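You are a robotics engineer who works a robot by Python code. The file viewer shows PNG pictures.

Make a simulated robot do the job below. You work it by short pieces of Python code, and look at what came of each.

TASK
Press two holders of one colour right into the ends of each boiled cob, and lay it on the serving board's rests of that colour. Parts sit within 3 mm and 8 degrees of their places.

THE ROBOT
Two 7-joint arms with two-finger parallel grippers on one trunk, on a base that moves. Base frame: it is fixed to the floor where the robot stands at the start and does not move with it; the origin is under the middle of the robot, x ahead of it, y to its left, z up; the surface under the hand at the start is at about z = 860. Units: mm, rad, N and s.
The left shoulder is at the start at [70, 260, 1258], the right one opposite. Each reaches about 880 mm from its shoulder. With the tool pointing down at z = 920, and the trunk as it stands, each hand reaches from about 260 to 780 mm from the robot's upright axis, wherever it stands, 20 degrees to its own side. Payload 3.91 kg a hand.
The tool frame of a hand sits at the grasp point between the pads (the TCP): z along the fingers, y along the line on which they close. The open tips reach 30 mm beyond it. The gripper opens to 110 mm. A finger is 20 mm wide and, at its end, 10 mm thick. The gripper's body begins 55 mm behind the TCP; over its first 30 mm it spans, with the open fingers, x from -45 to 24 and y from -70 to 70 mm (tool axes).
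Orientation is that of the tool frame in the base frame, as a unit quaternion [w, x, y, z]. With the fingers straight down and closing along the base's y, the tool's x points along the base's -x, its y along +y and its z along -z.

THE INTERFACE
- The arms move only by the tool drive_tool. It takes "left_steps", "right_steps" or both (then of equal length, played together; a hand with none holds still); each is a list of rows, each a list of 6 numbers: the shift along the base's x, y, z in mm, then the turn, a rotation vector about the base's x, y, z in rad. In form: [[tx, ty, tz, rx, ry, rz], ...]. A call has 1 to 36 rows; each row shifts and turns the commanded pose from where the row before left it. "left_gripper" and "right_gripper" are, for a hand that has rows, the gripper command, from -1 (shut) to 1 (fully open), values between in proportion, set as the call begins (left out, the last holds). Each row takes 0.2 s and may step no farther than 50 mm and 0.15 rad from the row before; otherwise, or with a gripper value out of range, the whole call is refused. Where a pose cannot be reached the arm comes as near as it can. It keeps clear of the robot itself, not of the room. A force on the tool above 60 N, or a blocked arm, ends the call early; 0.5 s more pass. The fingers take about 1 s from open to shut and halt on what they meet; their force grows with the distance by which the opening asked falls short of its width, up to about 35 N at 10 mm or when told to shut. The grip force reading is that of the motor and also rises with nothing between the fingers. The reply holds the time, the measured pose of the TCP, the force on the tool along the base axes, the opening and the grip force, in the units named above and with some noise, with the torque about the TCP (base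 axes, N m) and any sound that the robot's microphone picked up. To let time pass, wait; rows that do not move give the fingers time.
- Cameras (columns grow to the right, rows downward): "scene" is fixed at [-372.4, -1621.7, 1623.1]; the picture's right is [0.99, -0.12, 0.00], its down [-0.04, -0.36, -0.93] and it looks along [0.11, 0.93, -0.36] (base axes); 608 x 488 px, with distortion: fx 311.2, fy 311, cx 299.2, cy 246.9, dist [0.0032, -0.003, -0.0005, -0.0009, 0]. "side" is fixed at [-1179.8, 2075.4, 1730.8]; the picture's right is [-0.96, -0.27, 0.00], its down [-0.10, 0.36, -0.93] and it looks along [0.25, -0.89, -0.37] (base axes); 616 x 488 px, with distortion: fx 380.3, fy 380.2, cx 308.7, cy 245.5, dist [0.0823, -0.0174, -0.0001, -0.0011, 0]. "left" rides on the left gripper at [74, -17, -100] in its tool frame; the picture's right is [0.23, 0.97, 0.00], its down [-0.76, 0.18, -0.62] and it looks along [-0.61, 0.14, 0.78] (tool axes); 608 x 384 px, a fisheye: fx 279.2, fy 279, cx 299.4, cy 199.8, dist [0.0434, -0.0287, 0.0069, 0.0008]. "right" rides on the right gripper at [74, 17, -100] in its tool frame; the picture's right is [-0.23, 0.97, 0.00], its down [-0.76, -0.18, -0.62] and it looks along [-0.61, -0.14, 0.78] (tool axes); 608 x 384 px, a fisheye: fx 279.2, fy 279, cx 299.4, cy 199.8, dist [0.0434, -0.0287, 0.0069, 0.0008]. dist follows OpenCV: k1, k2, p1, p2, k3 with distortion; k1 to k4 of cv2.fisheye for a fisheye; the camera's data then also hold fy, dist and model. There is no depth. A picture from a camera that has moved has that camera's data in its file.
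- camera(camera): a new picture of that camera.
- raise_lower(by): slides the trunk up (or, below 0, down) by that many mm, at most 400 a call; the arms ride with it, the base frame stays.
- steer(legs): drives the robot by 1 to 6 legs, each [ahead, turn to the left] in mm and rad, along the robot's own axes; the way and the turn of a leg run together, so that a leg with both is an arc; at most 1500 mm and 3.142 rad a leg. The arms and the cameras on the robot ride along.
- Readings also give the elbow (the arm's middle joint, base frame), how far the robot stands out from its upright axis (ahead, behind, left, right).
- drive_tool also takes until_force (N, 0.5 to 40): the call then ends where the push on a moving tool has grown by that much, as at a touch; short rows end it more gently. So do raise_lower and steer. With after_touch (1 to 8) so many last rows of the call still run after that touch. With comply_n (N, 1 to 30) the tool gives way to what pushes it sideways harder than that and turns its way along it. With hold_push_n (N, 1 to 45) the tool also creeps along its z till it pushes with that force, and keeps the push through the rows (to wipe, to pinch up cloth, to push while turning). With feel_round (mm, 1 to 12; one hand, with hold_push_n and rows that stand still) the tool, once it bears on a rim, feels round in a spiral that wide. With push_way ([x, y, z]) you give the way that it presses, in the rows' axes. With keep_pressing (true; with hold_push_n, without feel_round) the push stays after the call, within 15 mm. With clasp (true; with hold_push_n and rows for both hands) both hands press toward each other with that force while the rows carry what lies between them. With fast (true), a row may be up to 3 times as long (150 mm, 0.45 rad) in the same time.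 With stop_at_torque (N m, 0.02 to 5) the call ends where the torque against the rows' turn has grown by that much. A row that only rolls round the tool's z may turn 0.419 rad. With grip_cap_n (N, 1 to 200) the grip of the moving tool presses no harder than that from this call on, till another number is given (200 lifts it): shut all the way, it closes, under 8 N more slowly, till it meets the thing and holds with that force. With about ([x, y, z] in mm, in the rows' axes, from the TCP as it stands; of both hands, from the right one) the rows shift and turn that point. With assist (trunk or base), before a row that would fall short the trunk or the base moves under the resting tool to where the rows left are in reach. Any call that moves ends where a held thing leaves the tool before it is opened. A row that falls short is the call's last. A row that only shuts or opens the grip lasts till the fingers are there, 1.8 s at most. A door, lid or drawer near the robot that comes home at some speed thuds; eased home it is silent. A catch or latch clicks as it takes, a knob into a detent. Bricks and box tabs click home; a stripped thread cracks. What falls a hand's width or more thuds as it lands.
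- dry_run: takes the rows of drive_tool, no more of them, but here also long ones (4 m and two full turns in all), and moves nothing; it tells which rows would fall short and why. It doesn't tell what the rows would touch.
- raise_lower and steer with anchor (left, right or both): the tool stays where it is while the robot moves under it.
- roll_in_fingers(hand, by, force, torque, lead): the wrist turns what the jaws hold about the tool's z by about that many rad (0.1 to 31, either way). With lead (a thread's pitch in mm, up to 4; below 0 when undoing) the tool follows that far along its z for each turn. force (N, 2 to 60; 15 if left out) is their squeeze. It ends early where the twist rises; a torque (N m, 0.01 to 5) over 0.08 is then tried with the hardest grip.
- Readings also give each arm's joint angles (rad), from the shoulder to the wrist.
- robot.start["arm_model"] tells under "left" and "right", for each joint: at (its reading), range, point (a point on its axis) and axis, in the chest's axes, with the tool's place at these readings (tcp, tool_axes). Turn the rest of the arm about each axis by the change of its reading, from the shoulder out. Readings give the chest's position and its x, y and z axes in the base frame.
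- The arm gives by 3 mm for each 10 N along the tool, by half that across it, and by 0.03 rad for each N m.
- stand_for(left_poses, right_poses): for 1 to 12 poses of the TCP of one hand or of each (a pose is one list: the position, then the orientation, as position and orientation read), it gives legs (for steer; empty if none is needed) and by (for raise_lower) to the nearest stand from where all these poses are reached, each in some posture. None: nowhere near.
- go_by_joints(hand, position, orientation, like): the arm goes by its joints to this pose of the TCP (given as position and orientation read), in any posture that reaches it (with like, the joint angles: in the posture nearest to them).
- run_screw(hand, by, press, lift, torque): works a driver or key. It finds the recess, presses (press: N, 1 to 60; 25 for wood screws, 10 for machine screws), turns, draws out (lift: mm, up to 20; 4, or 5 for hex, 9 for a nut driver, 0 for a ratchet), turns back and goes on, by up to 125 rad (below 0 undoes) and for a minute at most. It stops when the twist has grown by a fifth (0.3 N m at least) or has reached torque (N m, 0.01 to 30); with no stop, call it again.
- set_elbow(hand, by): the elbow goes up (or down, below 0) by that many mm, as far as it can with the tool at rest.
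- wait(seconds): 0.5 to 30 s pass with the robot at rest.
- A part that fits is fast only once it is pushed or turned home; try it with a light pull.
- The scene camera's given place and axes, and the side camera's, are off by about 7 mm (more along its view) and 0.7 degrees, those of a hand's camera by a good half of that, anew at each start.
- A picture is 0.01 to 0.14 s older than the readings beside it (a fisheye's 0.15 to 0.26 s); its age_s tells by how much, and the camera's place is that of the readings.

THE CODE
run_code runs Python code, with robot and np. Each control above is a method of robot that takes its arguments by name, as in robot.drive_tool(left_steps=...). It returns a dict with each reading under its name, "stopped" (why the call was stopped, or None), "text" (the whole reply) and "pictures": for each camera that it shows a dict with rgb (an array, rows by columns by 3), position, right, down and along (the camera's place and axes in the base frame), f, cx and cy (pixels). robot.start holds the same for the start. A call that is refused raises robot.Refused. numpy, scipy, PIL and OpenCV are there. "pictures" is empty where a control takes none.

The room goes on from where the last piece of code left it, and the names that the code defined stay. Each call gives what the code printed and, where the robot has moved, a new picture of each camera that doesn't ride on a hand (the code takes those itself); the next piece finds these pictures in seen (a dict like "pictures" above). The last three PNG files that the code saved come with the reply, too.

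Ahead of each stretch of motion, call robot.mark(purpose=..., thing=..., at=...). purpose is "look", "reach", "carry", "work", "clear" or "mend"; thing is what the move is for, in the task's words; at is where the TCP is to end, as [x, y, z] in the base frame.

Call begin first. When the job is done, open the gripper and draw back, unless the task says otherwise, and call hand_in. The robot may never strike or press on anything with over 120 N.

Request:
begin()

```text
The code runs in /workdir/runs/start0.
t: 0.0
left_position: [587.5, 94.6, 1121.1]
left_orientation: [0.0, 0.0, 1.0, 0.0]
left_ft_force: [-0.7, -0.2, -0.4]
left_torque: [0.01, 0.0, 0.01]
left_grip_width: 110.0
left_grasp_force: 0.0
left_joint angles: [1.953, 0.117, -1.852, 1.283, -1.459, 0.431, 2.707]
left_elbow: [423.5, 277.6, 1393.6]
right_position: [448.3, -293.9, 1158.9]
right_orientation: [0.0, -0.001, 1.0, 0.0]
right_ft_force: [-0.7, -0.2, -0.6]
right_torque: [-0.01, 0.02, -0.03]
right_grip_width: 110.4
right_grasp_force: 0.0
right_joint angles: [2.208, 0.747, -1.885, 2.091, -1.459, 0.463, 2.868]
right_elbow: [317.2, -496.9, 1428.8]
trunk travel left (down, up): [-768.0, 172.0]
robot x, y, heading: [-1.7, 0.5, -0.003]
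stands out: [638.0, 284.0, 350.0, 570.0]
chest position: [-0.3, 0.3, 1257.4]
chest axes: [[1.0, 0.0, -0.0002], [0.0, 1.0, 0.0001], [0.0002, -0.0001, 1.0]]
at 0 s; pictures: scene, side
```

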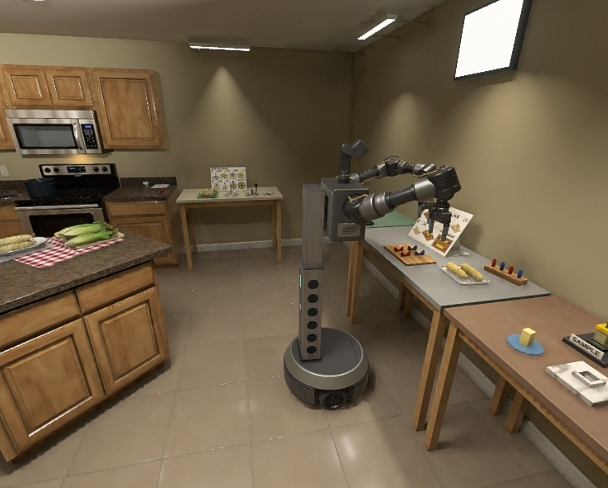

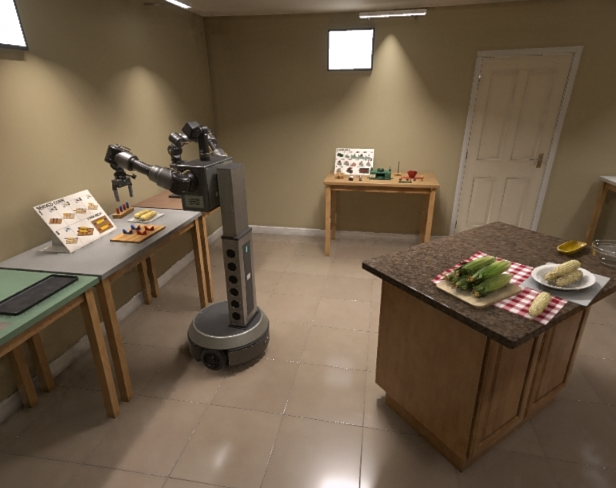

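```python
from PIL import Image
import cv2, json
print(robot.start.keys())
print(robot.start['arm_model'])
pics={}
for c in ['scene','side','left','right']:
    r=robot.camera(camera=c)
    p=r['pictures'][c]
    pics[c]=p
    print(c,{k:v for k,v in p.items() if k!='rgb'})
def up(a,name,s=2,box=None):
    im=Image.fromarray(a)
    if box: im=im.crop(box)
    im=im.resize((int(im.width*s),int(im.height*s)),Image.BICUBIC); im.save(name)
up(pics['left']['rgb'],'l.png',2.5)
up(pics['right']['rgb'],'r.png',2.5)
up(pics['scene']['rgb'],'s.png',6,(360,170,560,320))
```

```text
dict_keys(['stopped', 'text', 't', 'left_position', 'left_orientation', 'left_ft_force', 'left_torque', 'left_grip_width', 'left_grasp_force', 'left_joint angles', 'left_elbow', 'right_position', 'right_orientation', 'right_ft_force', 'right_torque', 'right_grip_width', 'right_grasp_force', 'right_joint angles', 'right_elbow', 'trunk travel left (down, up)', 'robot x, y, heading', 'stands out', 'chest position', 'chest axes', 'pictures', 'arm_model'])
{'left': {'at': [1.95337, 0.11659, -1.8511, 1.28229, -1.45997, 0.4304, 2.70666], 'range': [[-1.15192, 2.96706], [-0.40143, 2.56563], [-2.56563, 2.56563], [0.03491, 2.51327], [-1.46608, 1.46608], [-2.00713, 2.00713], [-3.00197, 3.00197]], 'point': [[69.8, 187.9, 0.1], [69.8, 260.3, 0.1], [174.4, 273.5, 42.2], [424.8, 274.7, 133.7], [557.3, 81.9, 123.4], [586.6, 95.5, 52.9], [586.5, 95.5, -2.1]], 'axis': [[0.0, -1.0, 0.0001], [-0.3734, 0.0001, 0.9277], [-0.9214, -0.1163, -0.3709], [0.329, 0.2746, -0.9035], [-0.8244, -0.3831, -0.4167], [-0.4213, 0.9069, -0.0002], [0.0004, 0.0005, 1.0]], 'slides': [False, False, False, False, False, False, False], 'tcp': [586.5, 95.4, -137.1], 'tool_axes': [[-1.0, 0.0001, 0.0004], [0.0001, 1.0, -0.0005], [-0.0004, -0.0005, -1.0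]]}, 'right': {'at': [2.20749, 0.74665, -1.88496, 2.09125, -1.45997, 0.46234, 2.86775], 'range': [[-1.15192, 2.96706], [-0.40143, 2.56563], [-2.56563, 2.56563], [0.03491, 2.51327], [-1.46608, 1.46608], [-2.00713, 2.00713], [-3.00197, 3.00197]], 'point': [[69.8, -187.6, 0.1], [69.8, -260.0, 0.1], [136.7, -337.1, 49.7], [314.8, -495.3, 169.5], [415.0, -283.9, 160.3], [448.3, -293.3, 90.9], [448.3, -293.3, 35.9]], 'axis': [[0.0, -1.0, 0.0001], [0.5947, -0.0001, -0.8039], [0.59, -0.6791, 0.4366], [-0.3969, 0.2269, 0.8894], [0.8616, -0.242, 0.4463], [0.2707, 0.9627, -0.0004], [0.0001, -0.0005, -1.0]], 'slides': [False, False, False, False, False, False, False], 'tcp': [448.3, -293.4, -99.1], 'tool_axes': [[-1.0, 0.0002, -0.0001], [0.0002, 1.0, -0.0005], [0.0001, -0.0005, -1.0]]}}
scene {'position': array([ -372.4, -1621.7,  1623.1]), 'right': array([ 0.9928, -0.1197,  0.    ]), 'down': array([-0.0431, -0.357 , -0.9331]), 'along': array([ 0.1117,  0.9264, -0.3596]), 'f': 311.2, 'cx': 299.2, 'cy': 246.9, 'fy': 311.0, 'dist': array([ 0.0032, -0.003 , -0.0005, -0.0009,  0.    ]), 'model': 'radial', 'age_s': 0.095}
side {'position': array([-1179.8,  2075.4,  1730.8]), 'right': array([-0.9632, -0.2686,  0.    ]), 'down': array([-0.0996,  0.3573, -0.9287]), 'along': array([ 0.2495, -0.8945, -0.3709]), 'f': 380.3, 'cx': 308.7, 'cy': 245.5, 'fy': 380.2, 'dist': array([ 0.0823, -0.0174, -0.0001, -0.0011,  0.    ]), 'model': 'radial', 'age_s': 0.063}
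left {'position': array([ 513.3,   78. , 1221.9]), 'right': array([-2.283e-01,  9.736e-01,  5.000e-04]), 'down': array([0.7623, 0.1785, 0.622 ]), 'along': array([ 0.6056,  0.1424, -0.783 ]), 'f': 279.2, 'cx': 299.4, 'cy': 199.8, 'fy': 279.0, 'dist': array([ 0.0434, -0.0287,  0.0069,  0.0008]), 'model': 'fisheye', 'age_s': 0.198}
right {'position': array([ 374.6, -276. , 1259.8]), 'right': array([2.276e-01, 9.738e-01, 4.000e-04]), 'down': array([ 0.7614, -0.1782,  0.6233]), 'along': array([ 0.607 , -0.1415, -0.782 ]), 'f': 279.2, 'cx': 299.4, 'cy': 199.8, 'fy': 279.0, 'dist': array([ 0.0434, -0.0287,  0.0069,  0.0008]), 'model': 'fisheye', 'age_s': 0.243}
at 0 s; pictures: l.png, r.png, s.png
```

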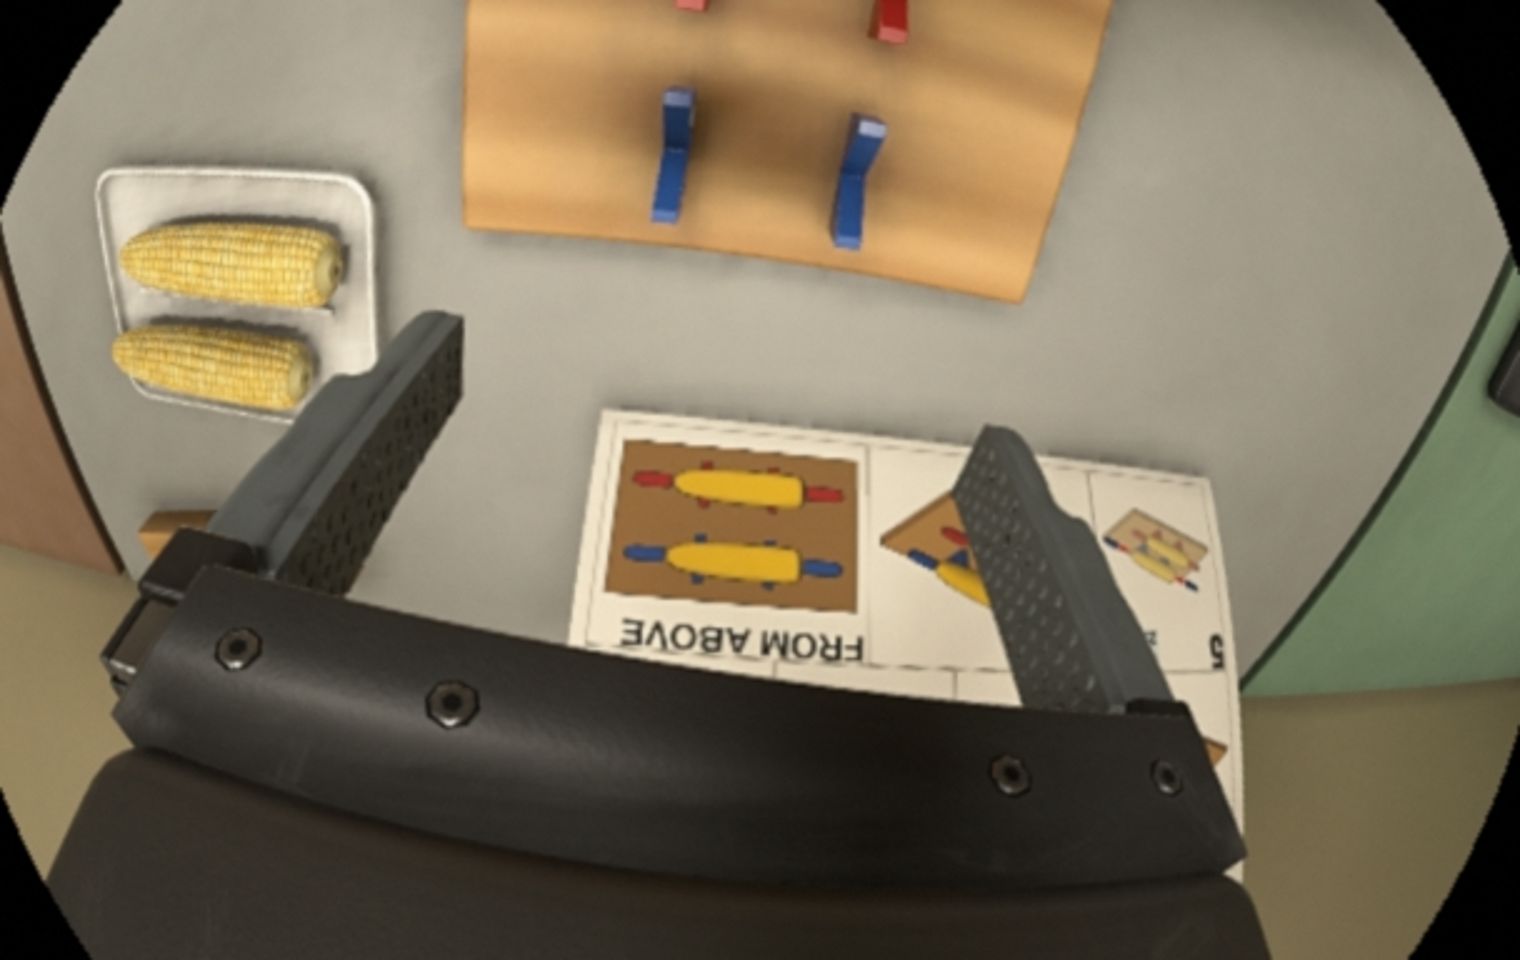

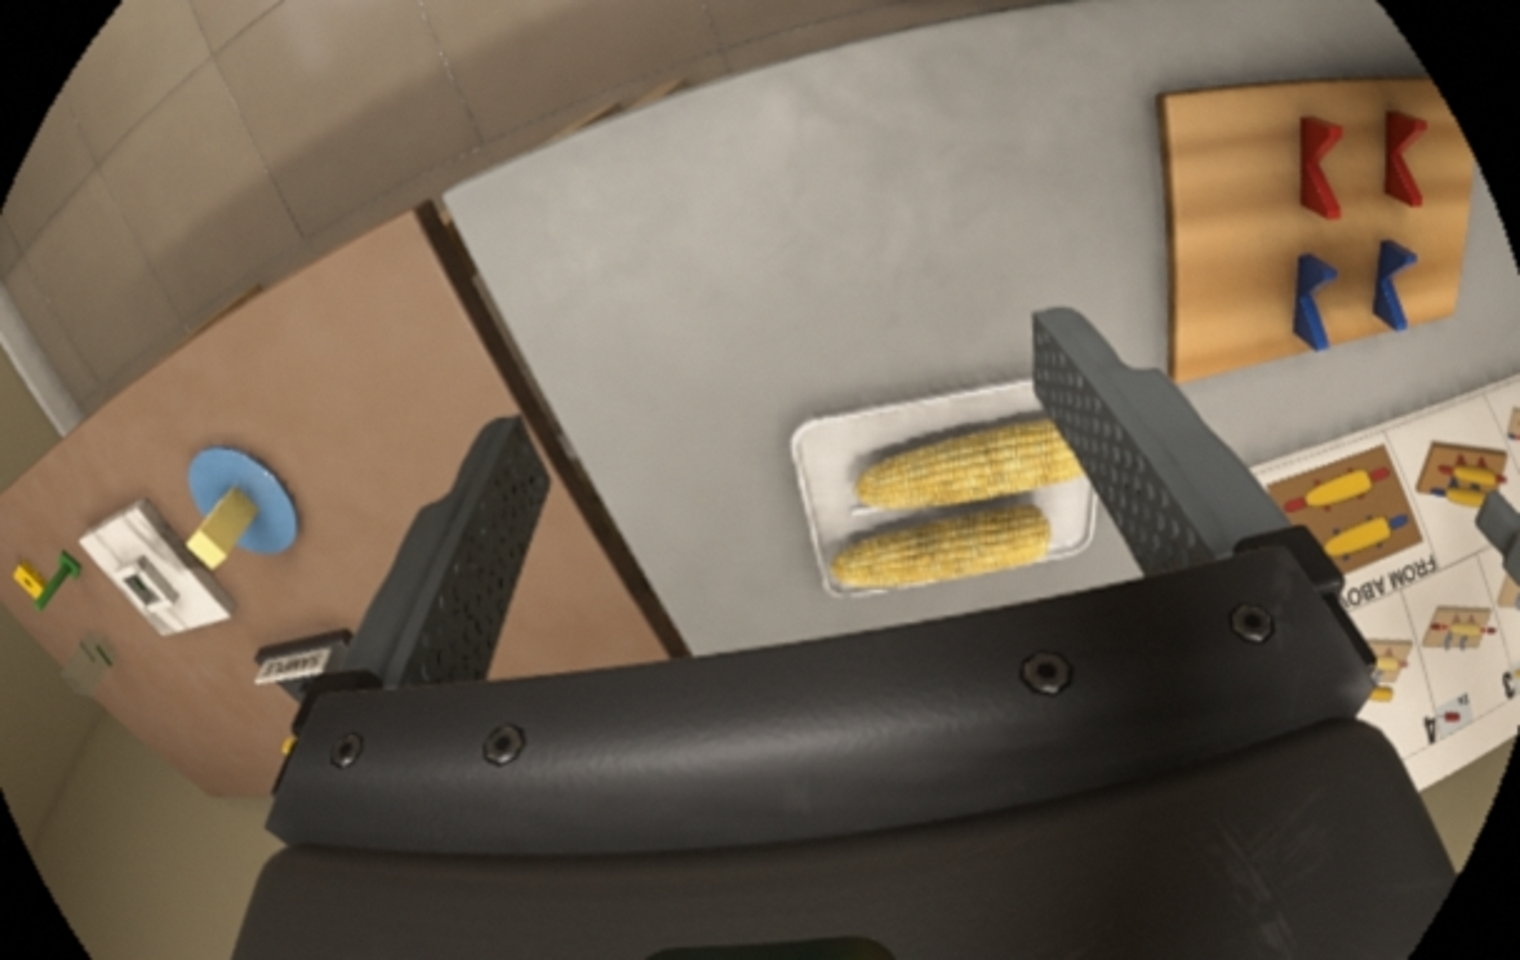

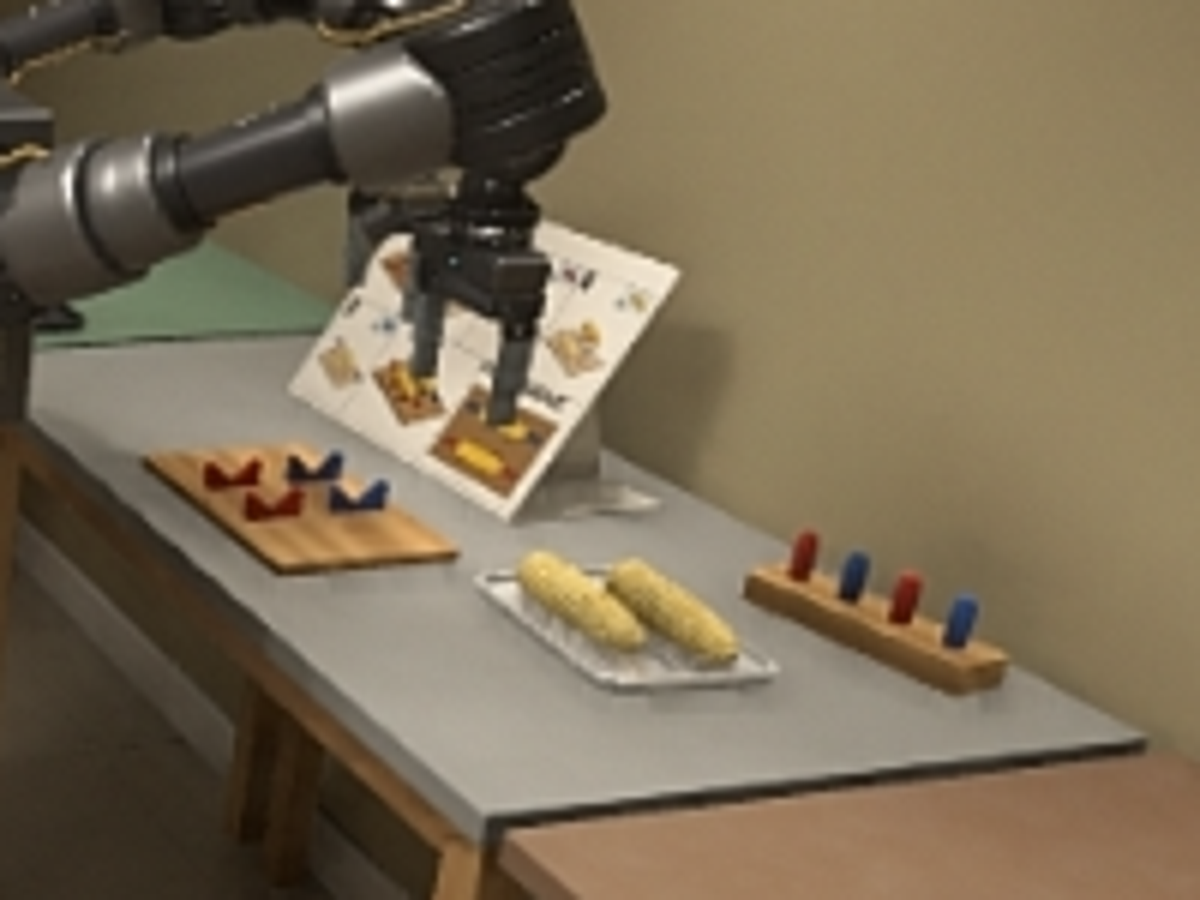

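```python
def avg(c,n=8):
    acc=0
    for i in range(n):
        p=robot.camera(camera=c)['pictures'][c]; acc=acc+p['rgb'].astype(float)
    p=dict(p); p['rgb']=(acc/n).round().astype(np.uint8); return p
P0={c:avg(c) for c in ['scene','side','left','right']}
up(P0['side']['rgb'],'s2.png',9,(25,175,175,260))
up(P0['right']['rgb'][::-1,::-1].copy(),'r.png',7,(0,50,130,245))
up(P0['left']['rgb'][::-1,::-1].copy(),'l.png',5,(95,40,395,235))
```

```text
at 0 s; pictures: s2.png, r.png, l.png
```

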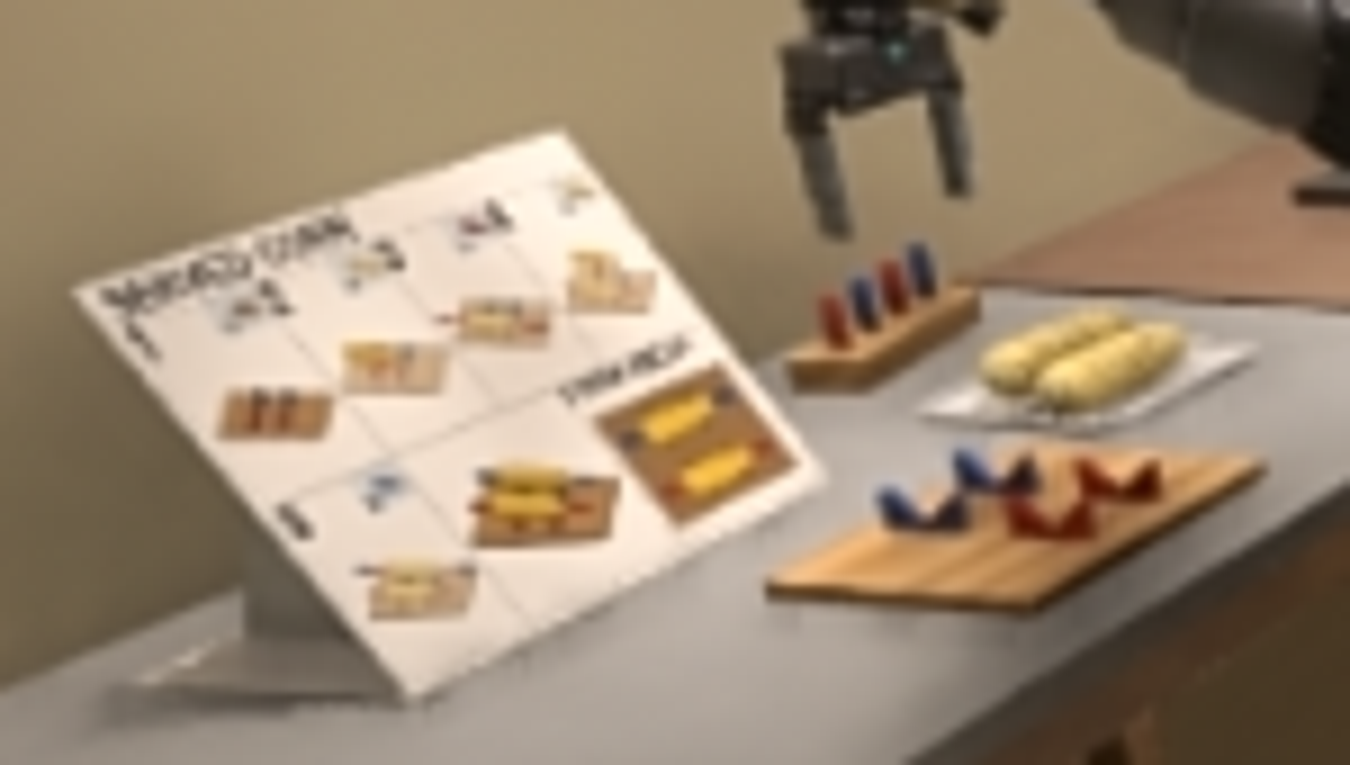

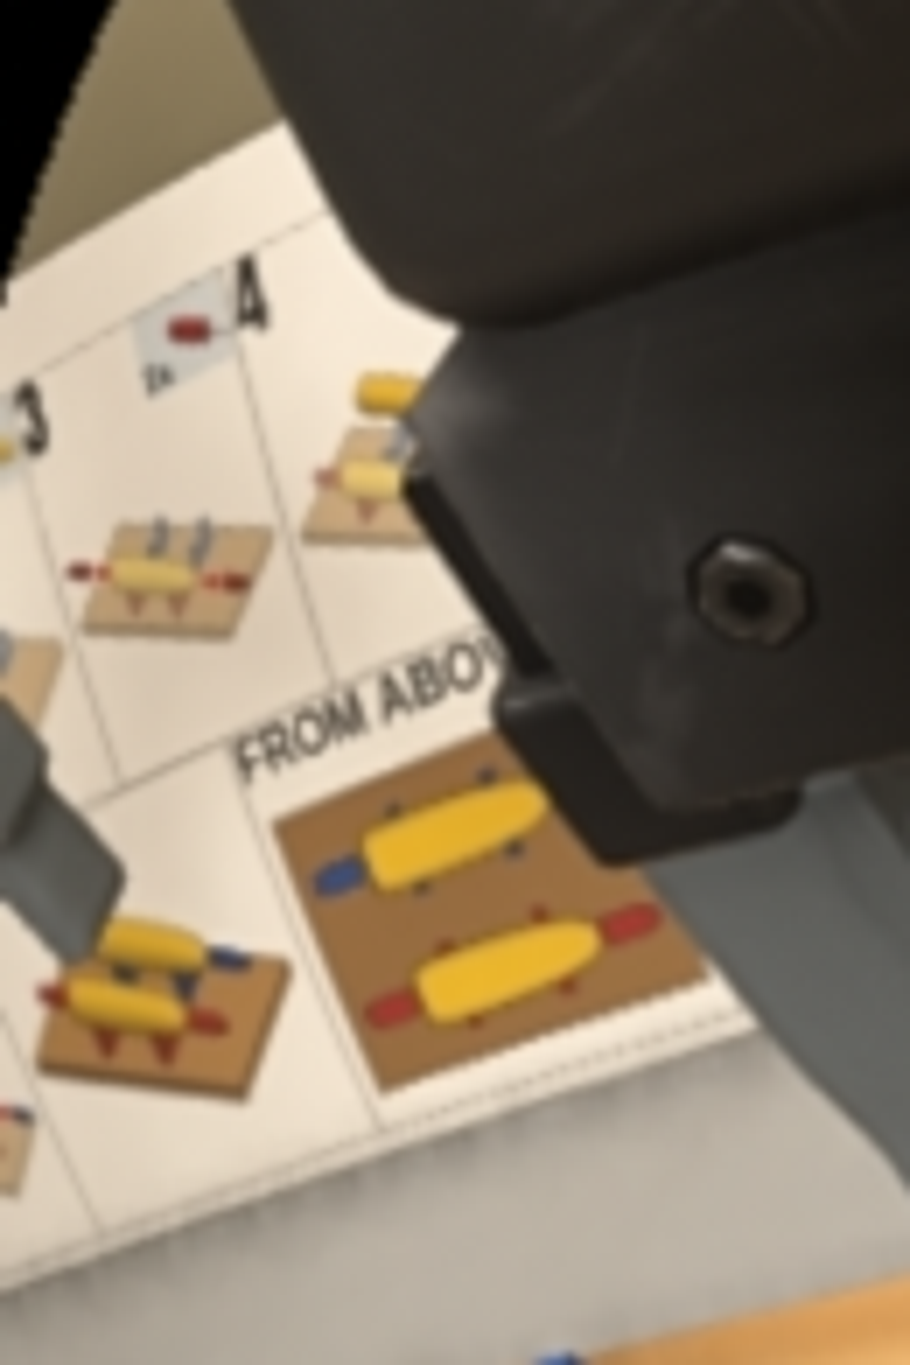

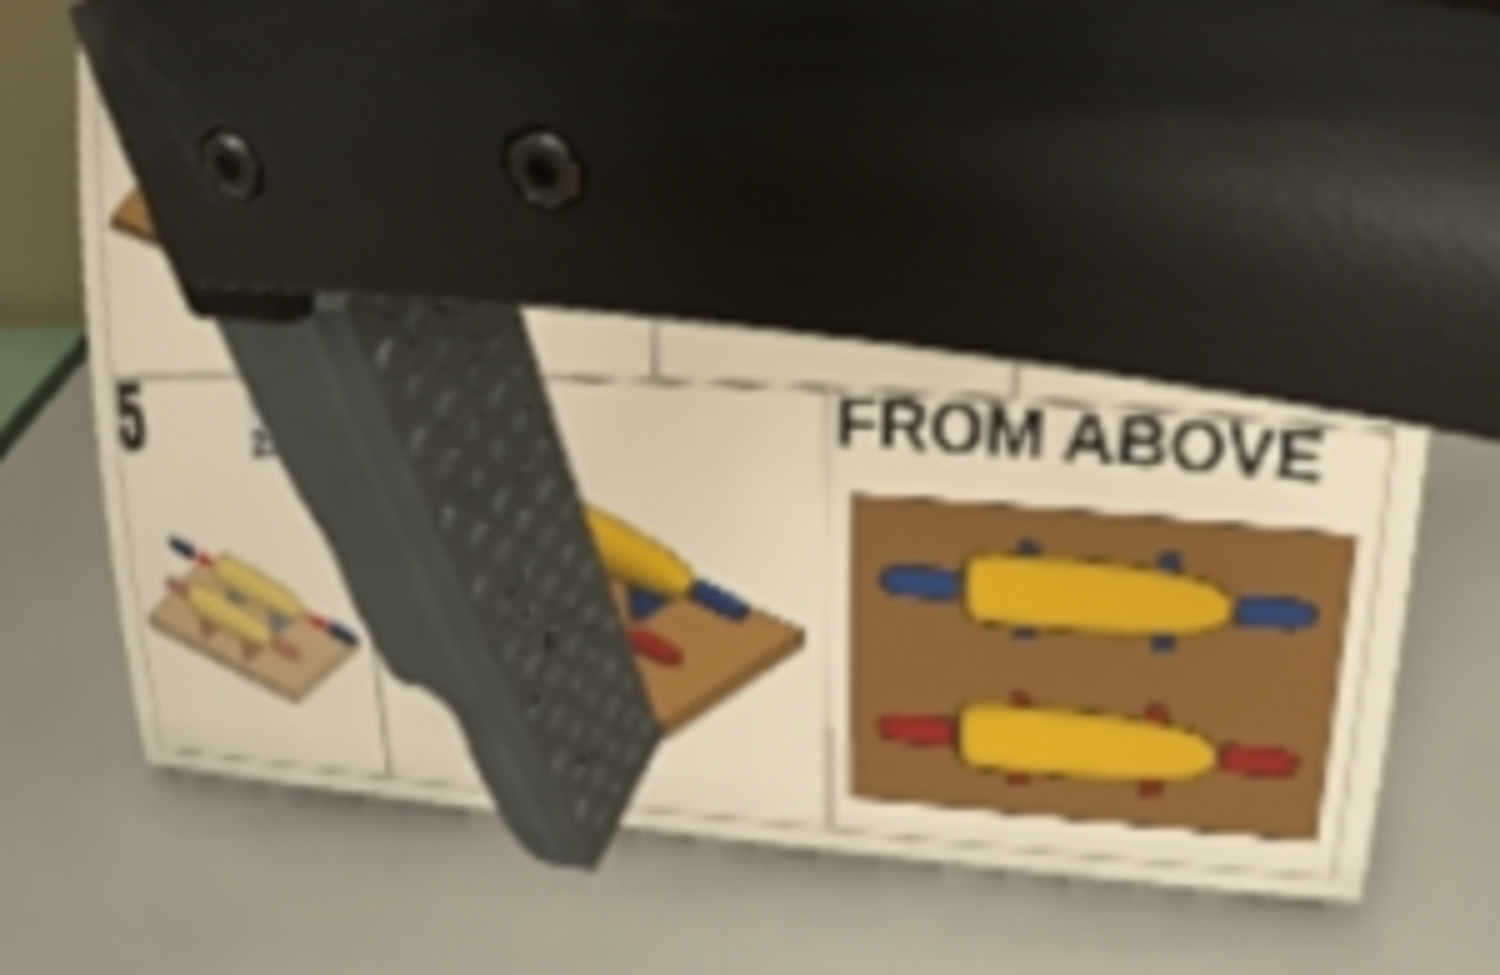

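```python
from scipy.spatial.transform import Rotation as Rot
from PIL import ImageDraw
def Rm(p): 
    M=np.array([p['right'],p['down'],p['along']],float)
    u,s,vt=np.linalg.svd(M); return u@vt
def proj(p,X):
    X=np.asarray(X,float); sh=X.shape[:-1]; X=X.reshape(-1,3)
    c=(X-p['position'])@Rm(p).T
    d=p['dist']
    if p['model']=='fisheye':
        r=np.hypot(c[:,0],c[:,1])+1e-12; th=np.arctan2(r,c[:,2])
        td=th*(1+d[0]*th**2+d[1]*th**4+d[2]*th**6+d[3]*th**8)
        x=c[:,0]/r*td; y=c[:,1]/r*td
    else:
        x0=c[:,0]/c[:,2]; y0=c[:,1]/c[:,2]; r2=x0**2+y0**2
        k=1+d[0]*r2+d[1]*r2**2+d[4]*r2**3
        x=x0*k+2*d[2]*x0*y0+d[3]*(r2+2*x0**2); y=y0*k+d[2]*(r2+2*y0**2)+2*d[3]*x0*y0
    return np.stack([p['f']*x+p['cx'],p['fy']*y+p['cy']],-1).reshape(*sh,2)
def ray(p,uv):
    K=np.array([[p['f'],0,p['cx']],[0,p['fy'],p['cy']],[0,0,1.]])
    uv=np.array(uv,float).reshape(-1,1,2)
    if p['model']=='fisheye':
        x=(uv[:,0,0]-p['cx'])/p['f']; y=(uv[:,0,1]-p['cy'])/p['fy']; td=np.hypot(x,y)+1e-12; th=td.copy(); d=p['dist']
        for i in range(20): th=td/(1+d[0]*th**2+d[1]*th**4+d[2]*th**6+d[3]*th**8)
        v=np.stack([np.sin(th)*x/td,np.sin(th)*y/td,np.cos(th)],-1)
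    else:
        n=cv2.undistortPoints(uv,K,np.array(p['dist'],float)).reshape(-1,2)
        v=np.c_[n,np.ones(len(n))]; v/=np.linalg.norm(v,axis=1)[:,None]
    v=v@Rm(p)
    return v[0] if len(v)==1 else v
def onz(p,uv,z):
    v=ray(p,uv); o=np.array(p['position']); return o+v*((z-o[2])/v[...,2])[...,None]
def tri(obs):
    A=0;b=0
    for p,uv in obs:
        v=ray(p,uv); M=np.eye(3)-np.outer(v,v); A=A+M; b=b+M@p['position']
    X=np.linalg.solve(A,b)
    return X,[np.round(proj(p,X)-uv,1) for p,uv in obs]
def top(p,z,xr,yr,s=3,name=None,grid=20):
    # view as robot sees: x up, y left
    xs=np.arange(xr[1],xr[0],-1/s); ys=np.arange(yr[1],yr[0],-1/s)
    X=np.stack(list(np.meshgrid(xs,ys,indexing='ij'))+[np.full((len(xs),len(ys)),z)],-1)
    uv=proj(p,X).astype(np.float32)
    im=Image.fromarray(cv2.remap(p['rgb'],uv[...,0],uv[...,1],cv2.INTER_CUBIC))
    if grid:
        d=ImageDraw.Draw(im,'RGBA')
        for x in range(int(np.ceil(xr[0]/grid)*grid),int(xr[1]),grid):
            d.line([(0,(xr[1]-x)*s),(im.width,(xr[1]-x)*s)],fill=(0,255,255,70)); d.text((2,(xr[1]-x)*s),str(x),fill=(0,0,0,255))
        for y in range(int(np.ceil(yr[0]/grid)*grid),int(yr[1]),grid):
            d.line([((yr[1]-y)*s,0),((yr[1]-y)*s,im.height)],fill=(0,255,255,70)); d.text(((yr[1]-y)*s,2),str(y),fill=(0,0,0,255))
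    if name: im.save(name)
    return im
np.set_printoptions(precision=2,suppress=True)
top(P0['left'],880,(380,760),(-400,300),2,'l.png')
top(P0['right'],880,(380,760),(-400,300),2,'r.png')
L,R,S,D=P0['left'],P0['right'],P0['scene'],P0['side']
f=lambda u,v:(u/2.5-.5,v/2.5-.5)
fs=lambda u,v:(360+u/6-.5,170+v/6-.5)
fd=lambda u,v:(25+u/9-.5,175+v/9-.5)
print('board far right corner',tri([(L,f(467,227)),(R,f(1178,381))]))
print('board far left corner',tri([(L,f(1022,302)),(R,f(1455,314))]))
print('cob1 tip',tri([(L,f(121,259)),(R,f(858,490))]))
print('cob2 tip',tri([(L,f(113,348)),(R,f(833,570))]))
for a,b in [((807,533),(830,297)),((858,552),(860,278)),((910,573),(888,262)),((967,596),(916,245))]:
    print('holder top',tri([(S,fs(*a)),(D,fd(*b))]))
print('board far left',tri([(S,fs(303,443)),(D,fd(768,584))]))
print('board near left',tri([(S,fs(143,456)),(D,fd(1031,599))]))
print('board near right',tri([(S,fs(279,566)),(D,fd(1266,459))]))
```

```text
board far right corner (array([630.95, -39.07, 887.6 ]), [array([ 0.7, -1.4]), array([-0.2,  1.1])])
board far left corner (array([606.74, 248.37, 888.33]), [array([ 0.6, -0.7]), array([-0.2,  0.6])])
cob1 tip (array([ 662.41, -270.6 ,  903.12]), [array([ 0.8, -1.8]), array([-0.1,  1.8])])
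cob2 tip (array([ 728.31, -297.32,  903.63]), [array([ 0.4, -0.8]), array([-0. ,  0.8])])
holder top (array([ 894.06, -171.75,  941.21]), [array([-0.,  0.]), array([-0., -0.])])
holder top (array([ 906.63, -220.67,  942.78]), [array([-0.,  0.]), array([-0., -0.])])
holder top (array([ 919.23, -268.03,  942.7 ]), [array([ 0., -0.]), array([0., 0.])])
holder top (array([ 932.31, -317.45,  943.05]), [array([ 0.1, -0.1]), array([0. , 0.1])])
board far left (array([605.93, 248.19, 882.45]), [array([-0.5,  0.8]), array([-0.7, -0.9])])
board near left (array([412.69, 231.87, 883.68]), [array([-0.4,  0.5]), array([-0.5, -0.6])])
board near right (array([436.61, -64.28, 883.09]), [array([-0.2,  0.3]), array([-0.2, -0.2])])
at 0 s; pictures: l.png, r.png
```

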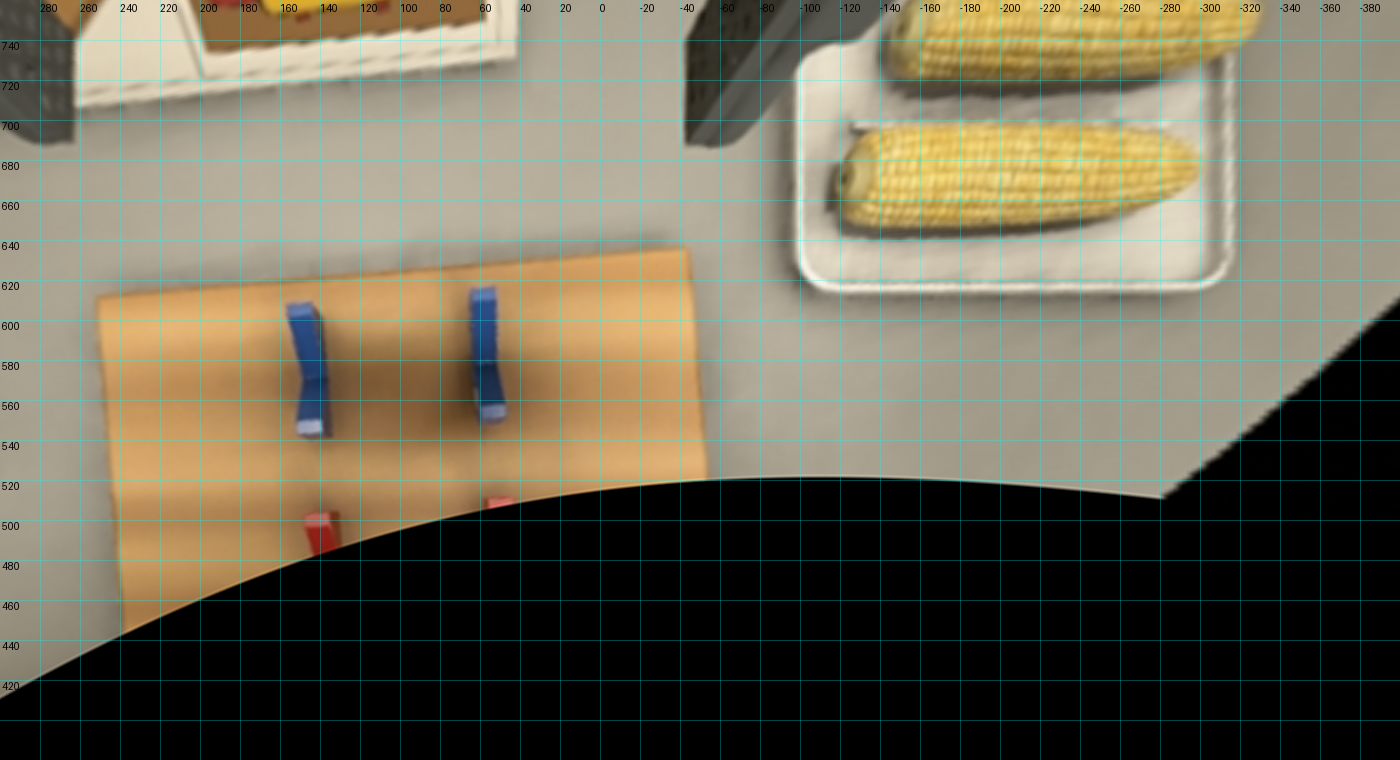

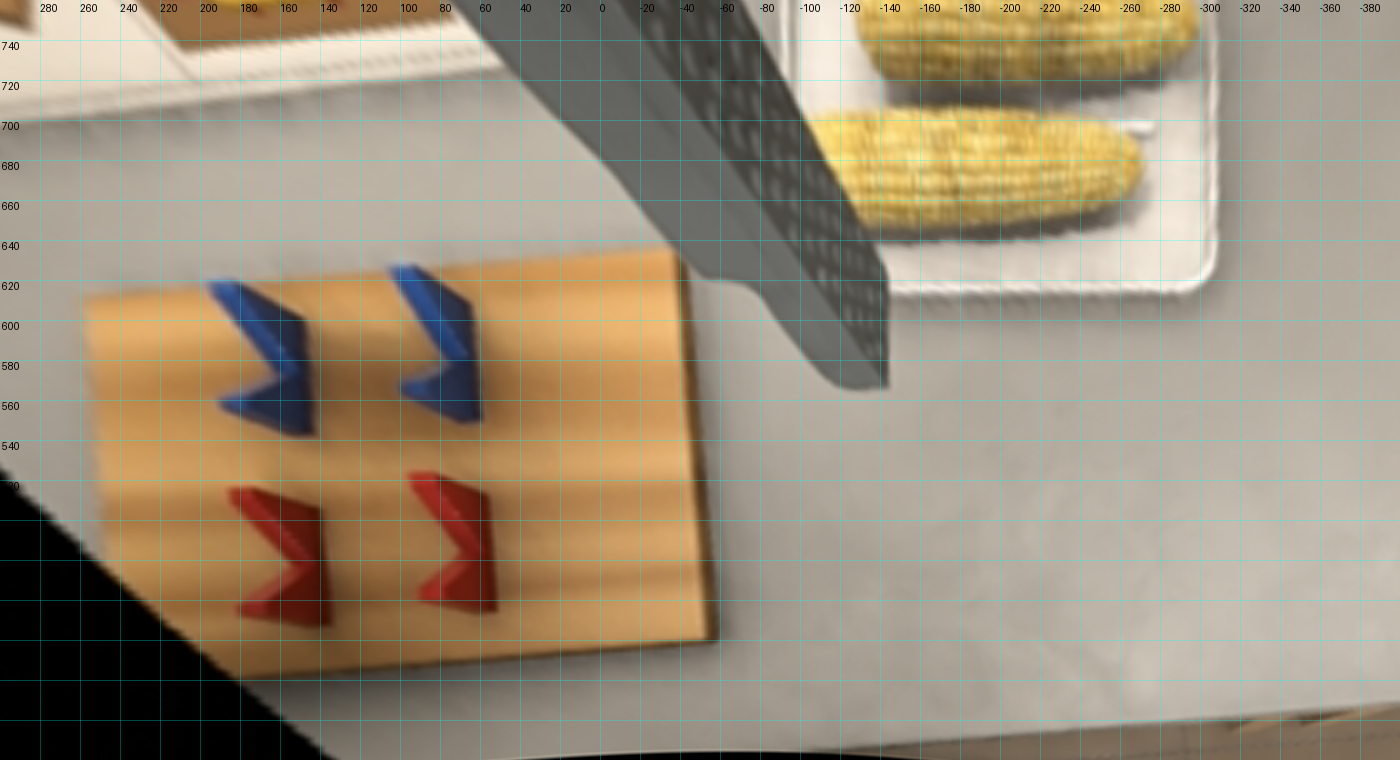

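```python
print('sheet top right',tri([(S,fs(682,270)),(D,fd(562,130))]))
print('sheet bottom right',tri([(S,fs(508,520)),(D,fd(828,480))]))
print('sheet bottom left',tri([(S,fs(288,388)),(D,fd(410,700))]))
print('table near right',onz(S,fs(484,818),865),onz(R,f(443,196),865), 'far right',onz(S,fs(1146,737),865))
print('table edge',onz(R,f(1050,3),865),onz(R,f(750,72),865))
def Q2R(q): return Rot.from_quat([q[1],q[2],q[3],q[0]])
def R2Q(r):
    q=r.as_quat(); return [float(q[3]),float(q[0]),float(q[1]),float(q[2])]
DOWN=Q2R([0,0,1,0])
Rz=lambda a:Rot.from_rotvec([0,0,np.radians(a)])
Rx=lambda a:Rot.from_rotvec([np.radians(a),0,0])
Ry=lambda a:Rot.from_rotvec([0,np.radians(a),0])
def pose(p,r): return [float(x) for x in p]+R2Q(r)
r=robot.stand_for(left_poses=[pose([662,-188,898],Rz(-90)*DOWN),pose([730,-212,898],Rz(-90)*DOWN),pose([478,98,925],Rz(-85)*DOWN),pose([574,104,925],Rz(-85)*DOWN)],
  right_poses=[pose([894,-172,930],DOWN),pose([932,-317,930],DOWN),pose([932,-317,990],DOWN)])
print(r['text'])
up(P0['scene']['rgb'],'s.png',4,(270,130,570,460))
up(P0['side']['rgb'],'s2.png',4,(0,110,300,430))
```

```text
sheet top right (array([ 882.92,   54.86, 1130.54]), [array([-0.1,  0.3]), array([-0.1, -0.2])])
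sheet bottom right (array([734.19,  39.66, 872.47]), [array([-0.2,  0.3]), array([-0.2, -0.3])])
sheet bottom left (array([686.41, 458.2 , 873.18]), [array([-0.5,  0.8]), array([-0.8, -1. ])])
table near right [ 409.76 -485.29  865.  ] [ 416.93 -470.76  865.  ] far right [1014.94 -434.58  865.  ]
table edge [ 385.16 -112.96  865.  ] [ 400.   -281.63  865.  ]
legs: None
by: None
at 0 s; pictures: scene, side, s.png, s2.png
```

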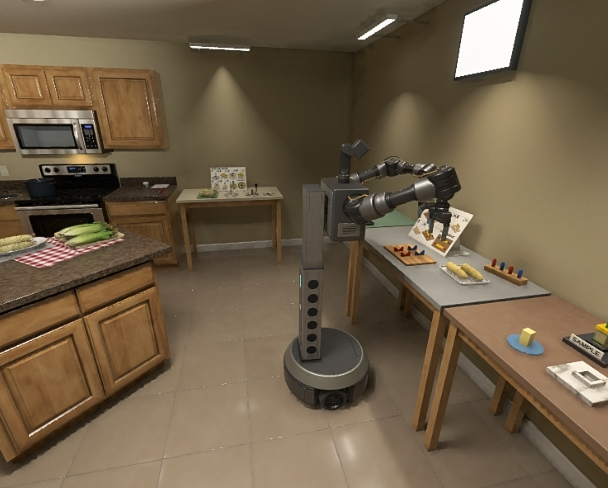

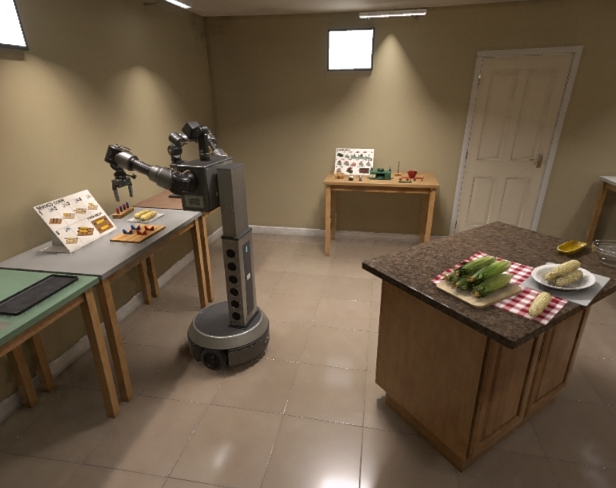

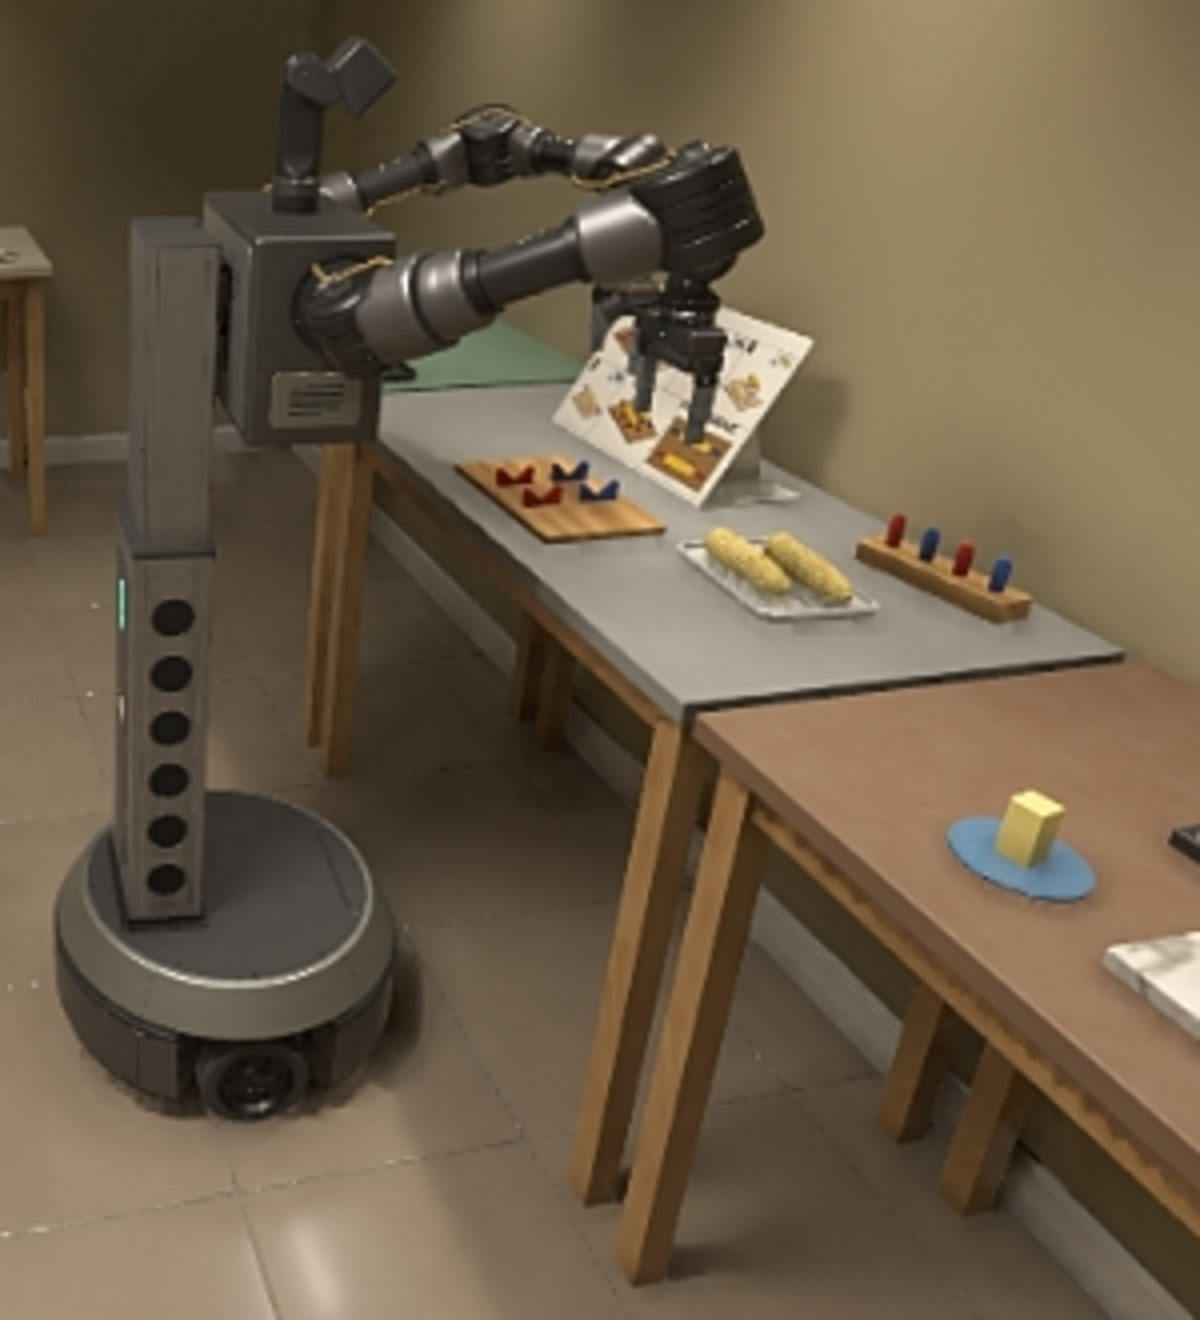

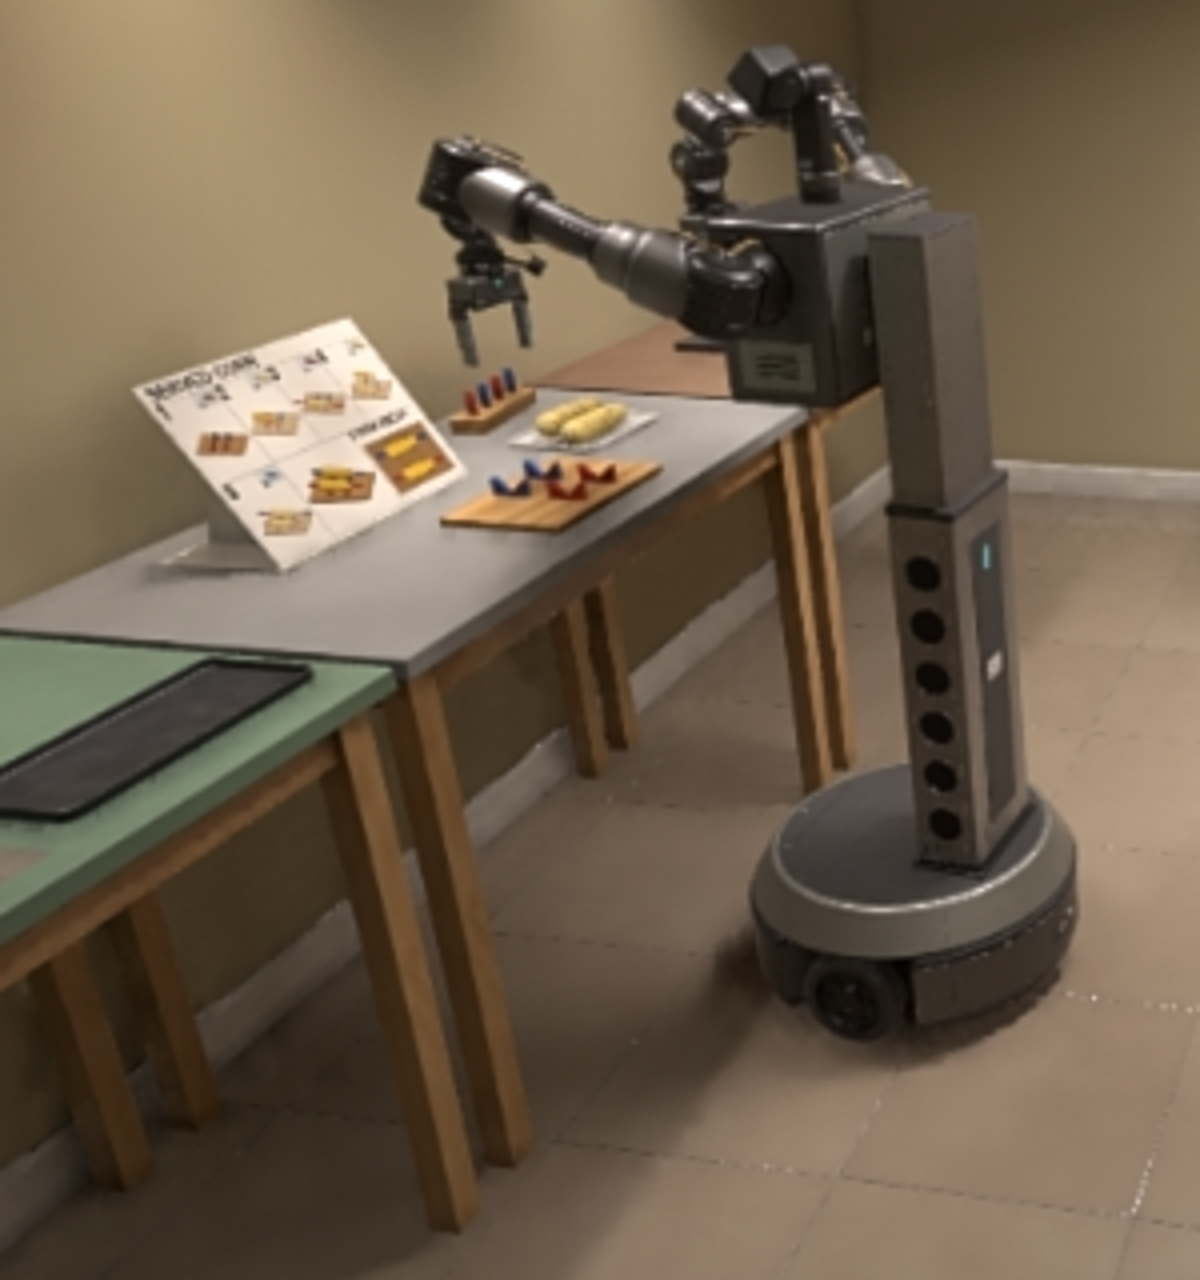

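```python
st=robot.start
def cur(h,r=None):
    r=r or robot.camera(camera='scene')
    return np.array(r[h+'_position'],float),Q2R(r[h+'_orientation'])
r=robot.camera(camera='scene'); print(r.keys()); print(r['text'])
def longrows(p,q,way):
    rows=[]
    for P,Qq in way:
        rows.append([float(x) for x in np.r_[np.array(P)-p,(Qq*q.inv()).as_rotvec()]]); p=np.array(P,float); q=Qq
    return rows
pl,ql=cur('left',st); pr,qr=cur('right',st)
for dx in [180,220,250]:
    o=np.array([dx,0,0])
    way=[([662,-188,1000]-o,Rz(-90)*DOWN),([662,-188,898]-o,Rz(-90)*DOWN),([730,-212,980]-o,Rz(-90)*DOWN),([730,-212,898]-o,Rz(-90)*DOWN),([574,104,925]-o,Rz(-85)*DOWN),([478,98,925]-o,Rz(-85)*DOWN)]
    r=robot.dry_run(left_steps=longrows(pl,ql,way)); print(dx,'L',r['text'])
    way=[([894,-172,1000]-o,DOWN),([894,-172,930]-o,DOWN),([932,-317,1000]-o,DOWN),([932,-317,930]-o,DOWN),([620,-220,1040]-o,Rx(90)*DOWN)]
    r=robot.dry_run(right_steps=longrows(pr,qr,way)); print(dx,'R',r['text'])
print(r.keys())
```

```text
dict_keys(['stopped', 'text', 'taken', 'pictures'])
taken
180 L left hand would fall short: row 1, 2, 3, 4, 5 (row 1: joint 2, 5 at its end (1 is at the shoulder); short by 58.0 mm and 0.279 rad; another posture of the arm reaches the last pose; with assist the robot looks for a place from which the rows are in reach)
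180 R right hand would fall short: row 1, 2, 3, 4, 5 (row 1: joint 3 at its end (1 is at the shoulder); short by 7.0 mm and 0.0 rad; another posture of the arm reaches the last pose; with assist the robot looks for a place from which the rows are in reach)
220 L left hand would fall short: row 1, 2, 3, 4, 5 (row 1: joint 2, 5 at its end (1 is at the shoulder); short by 47.0 mm and 0.209 rad; another posture of the arm reaches the last pose; with assist the robot looks for a place from which the rows are in reach)
220 R right hand would fall short: row 4 (row 4: joint 3 at its end (1 is at the shoulder); short by 69.0 mm and 0.0 rad; another posture of the arm reaches the last pose; with assist the robot looks for a place from which the rows are in reach)
250 L left hand would fall short: row 1, 2, 3, 4, 5, 6 (row 1: joint 2, 5 at its end (1 is at the shoulder); short by 43.0 mm and 0.192 rad; the last pose is in reach with the trunk moved by 50.0 mm; with assist the robot looks for a place from which the rows are in reach)
250 R every row is in reach
dict_keys(['stopped', 'text', 'every row is in reach', 'pictures'])
at 0 s; pictures: scene, side
```

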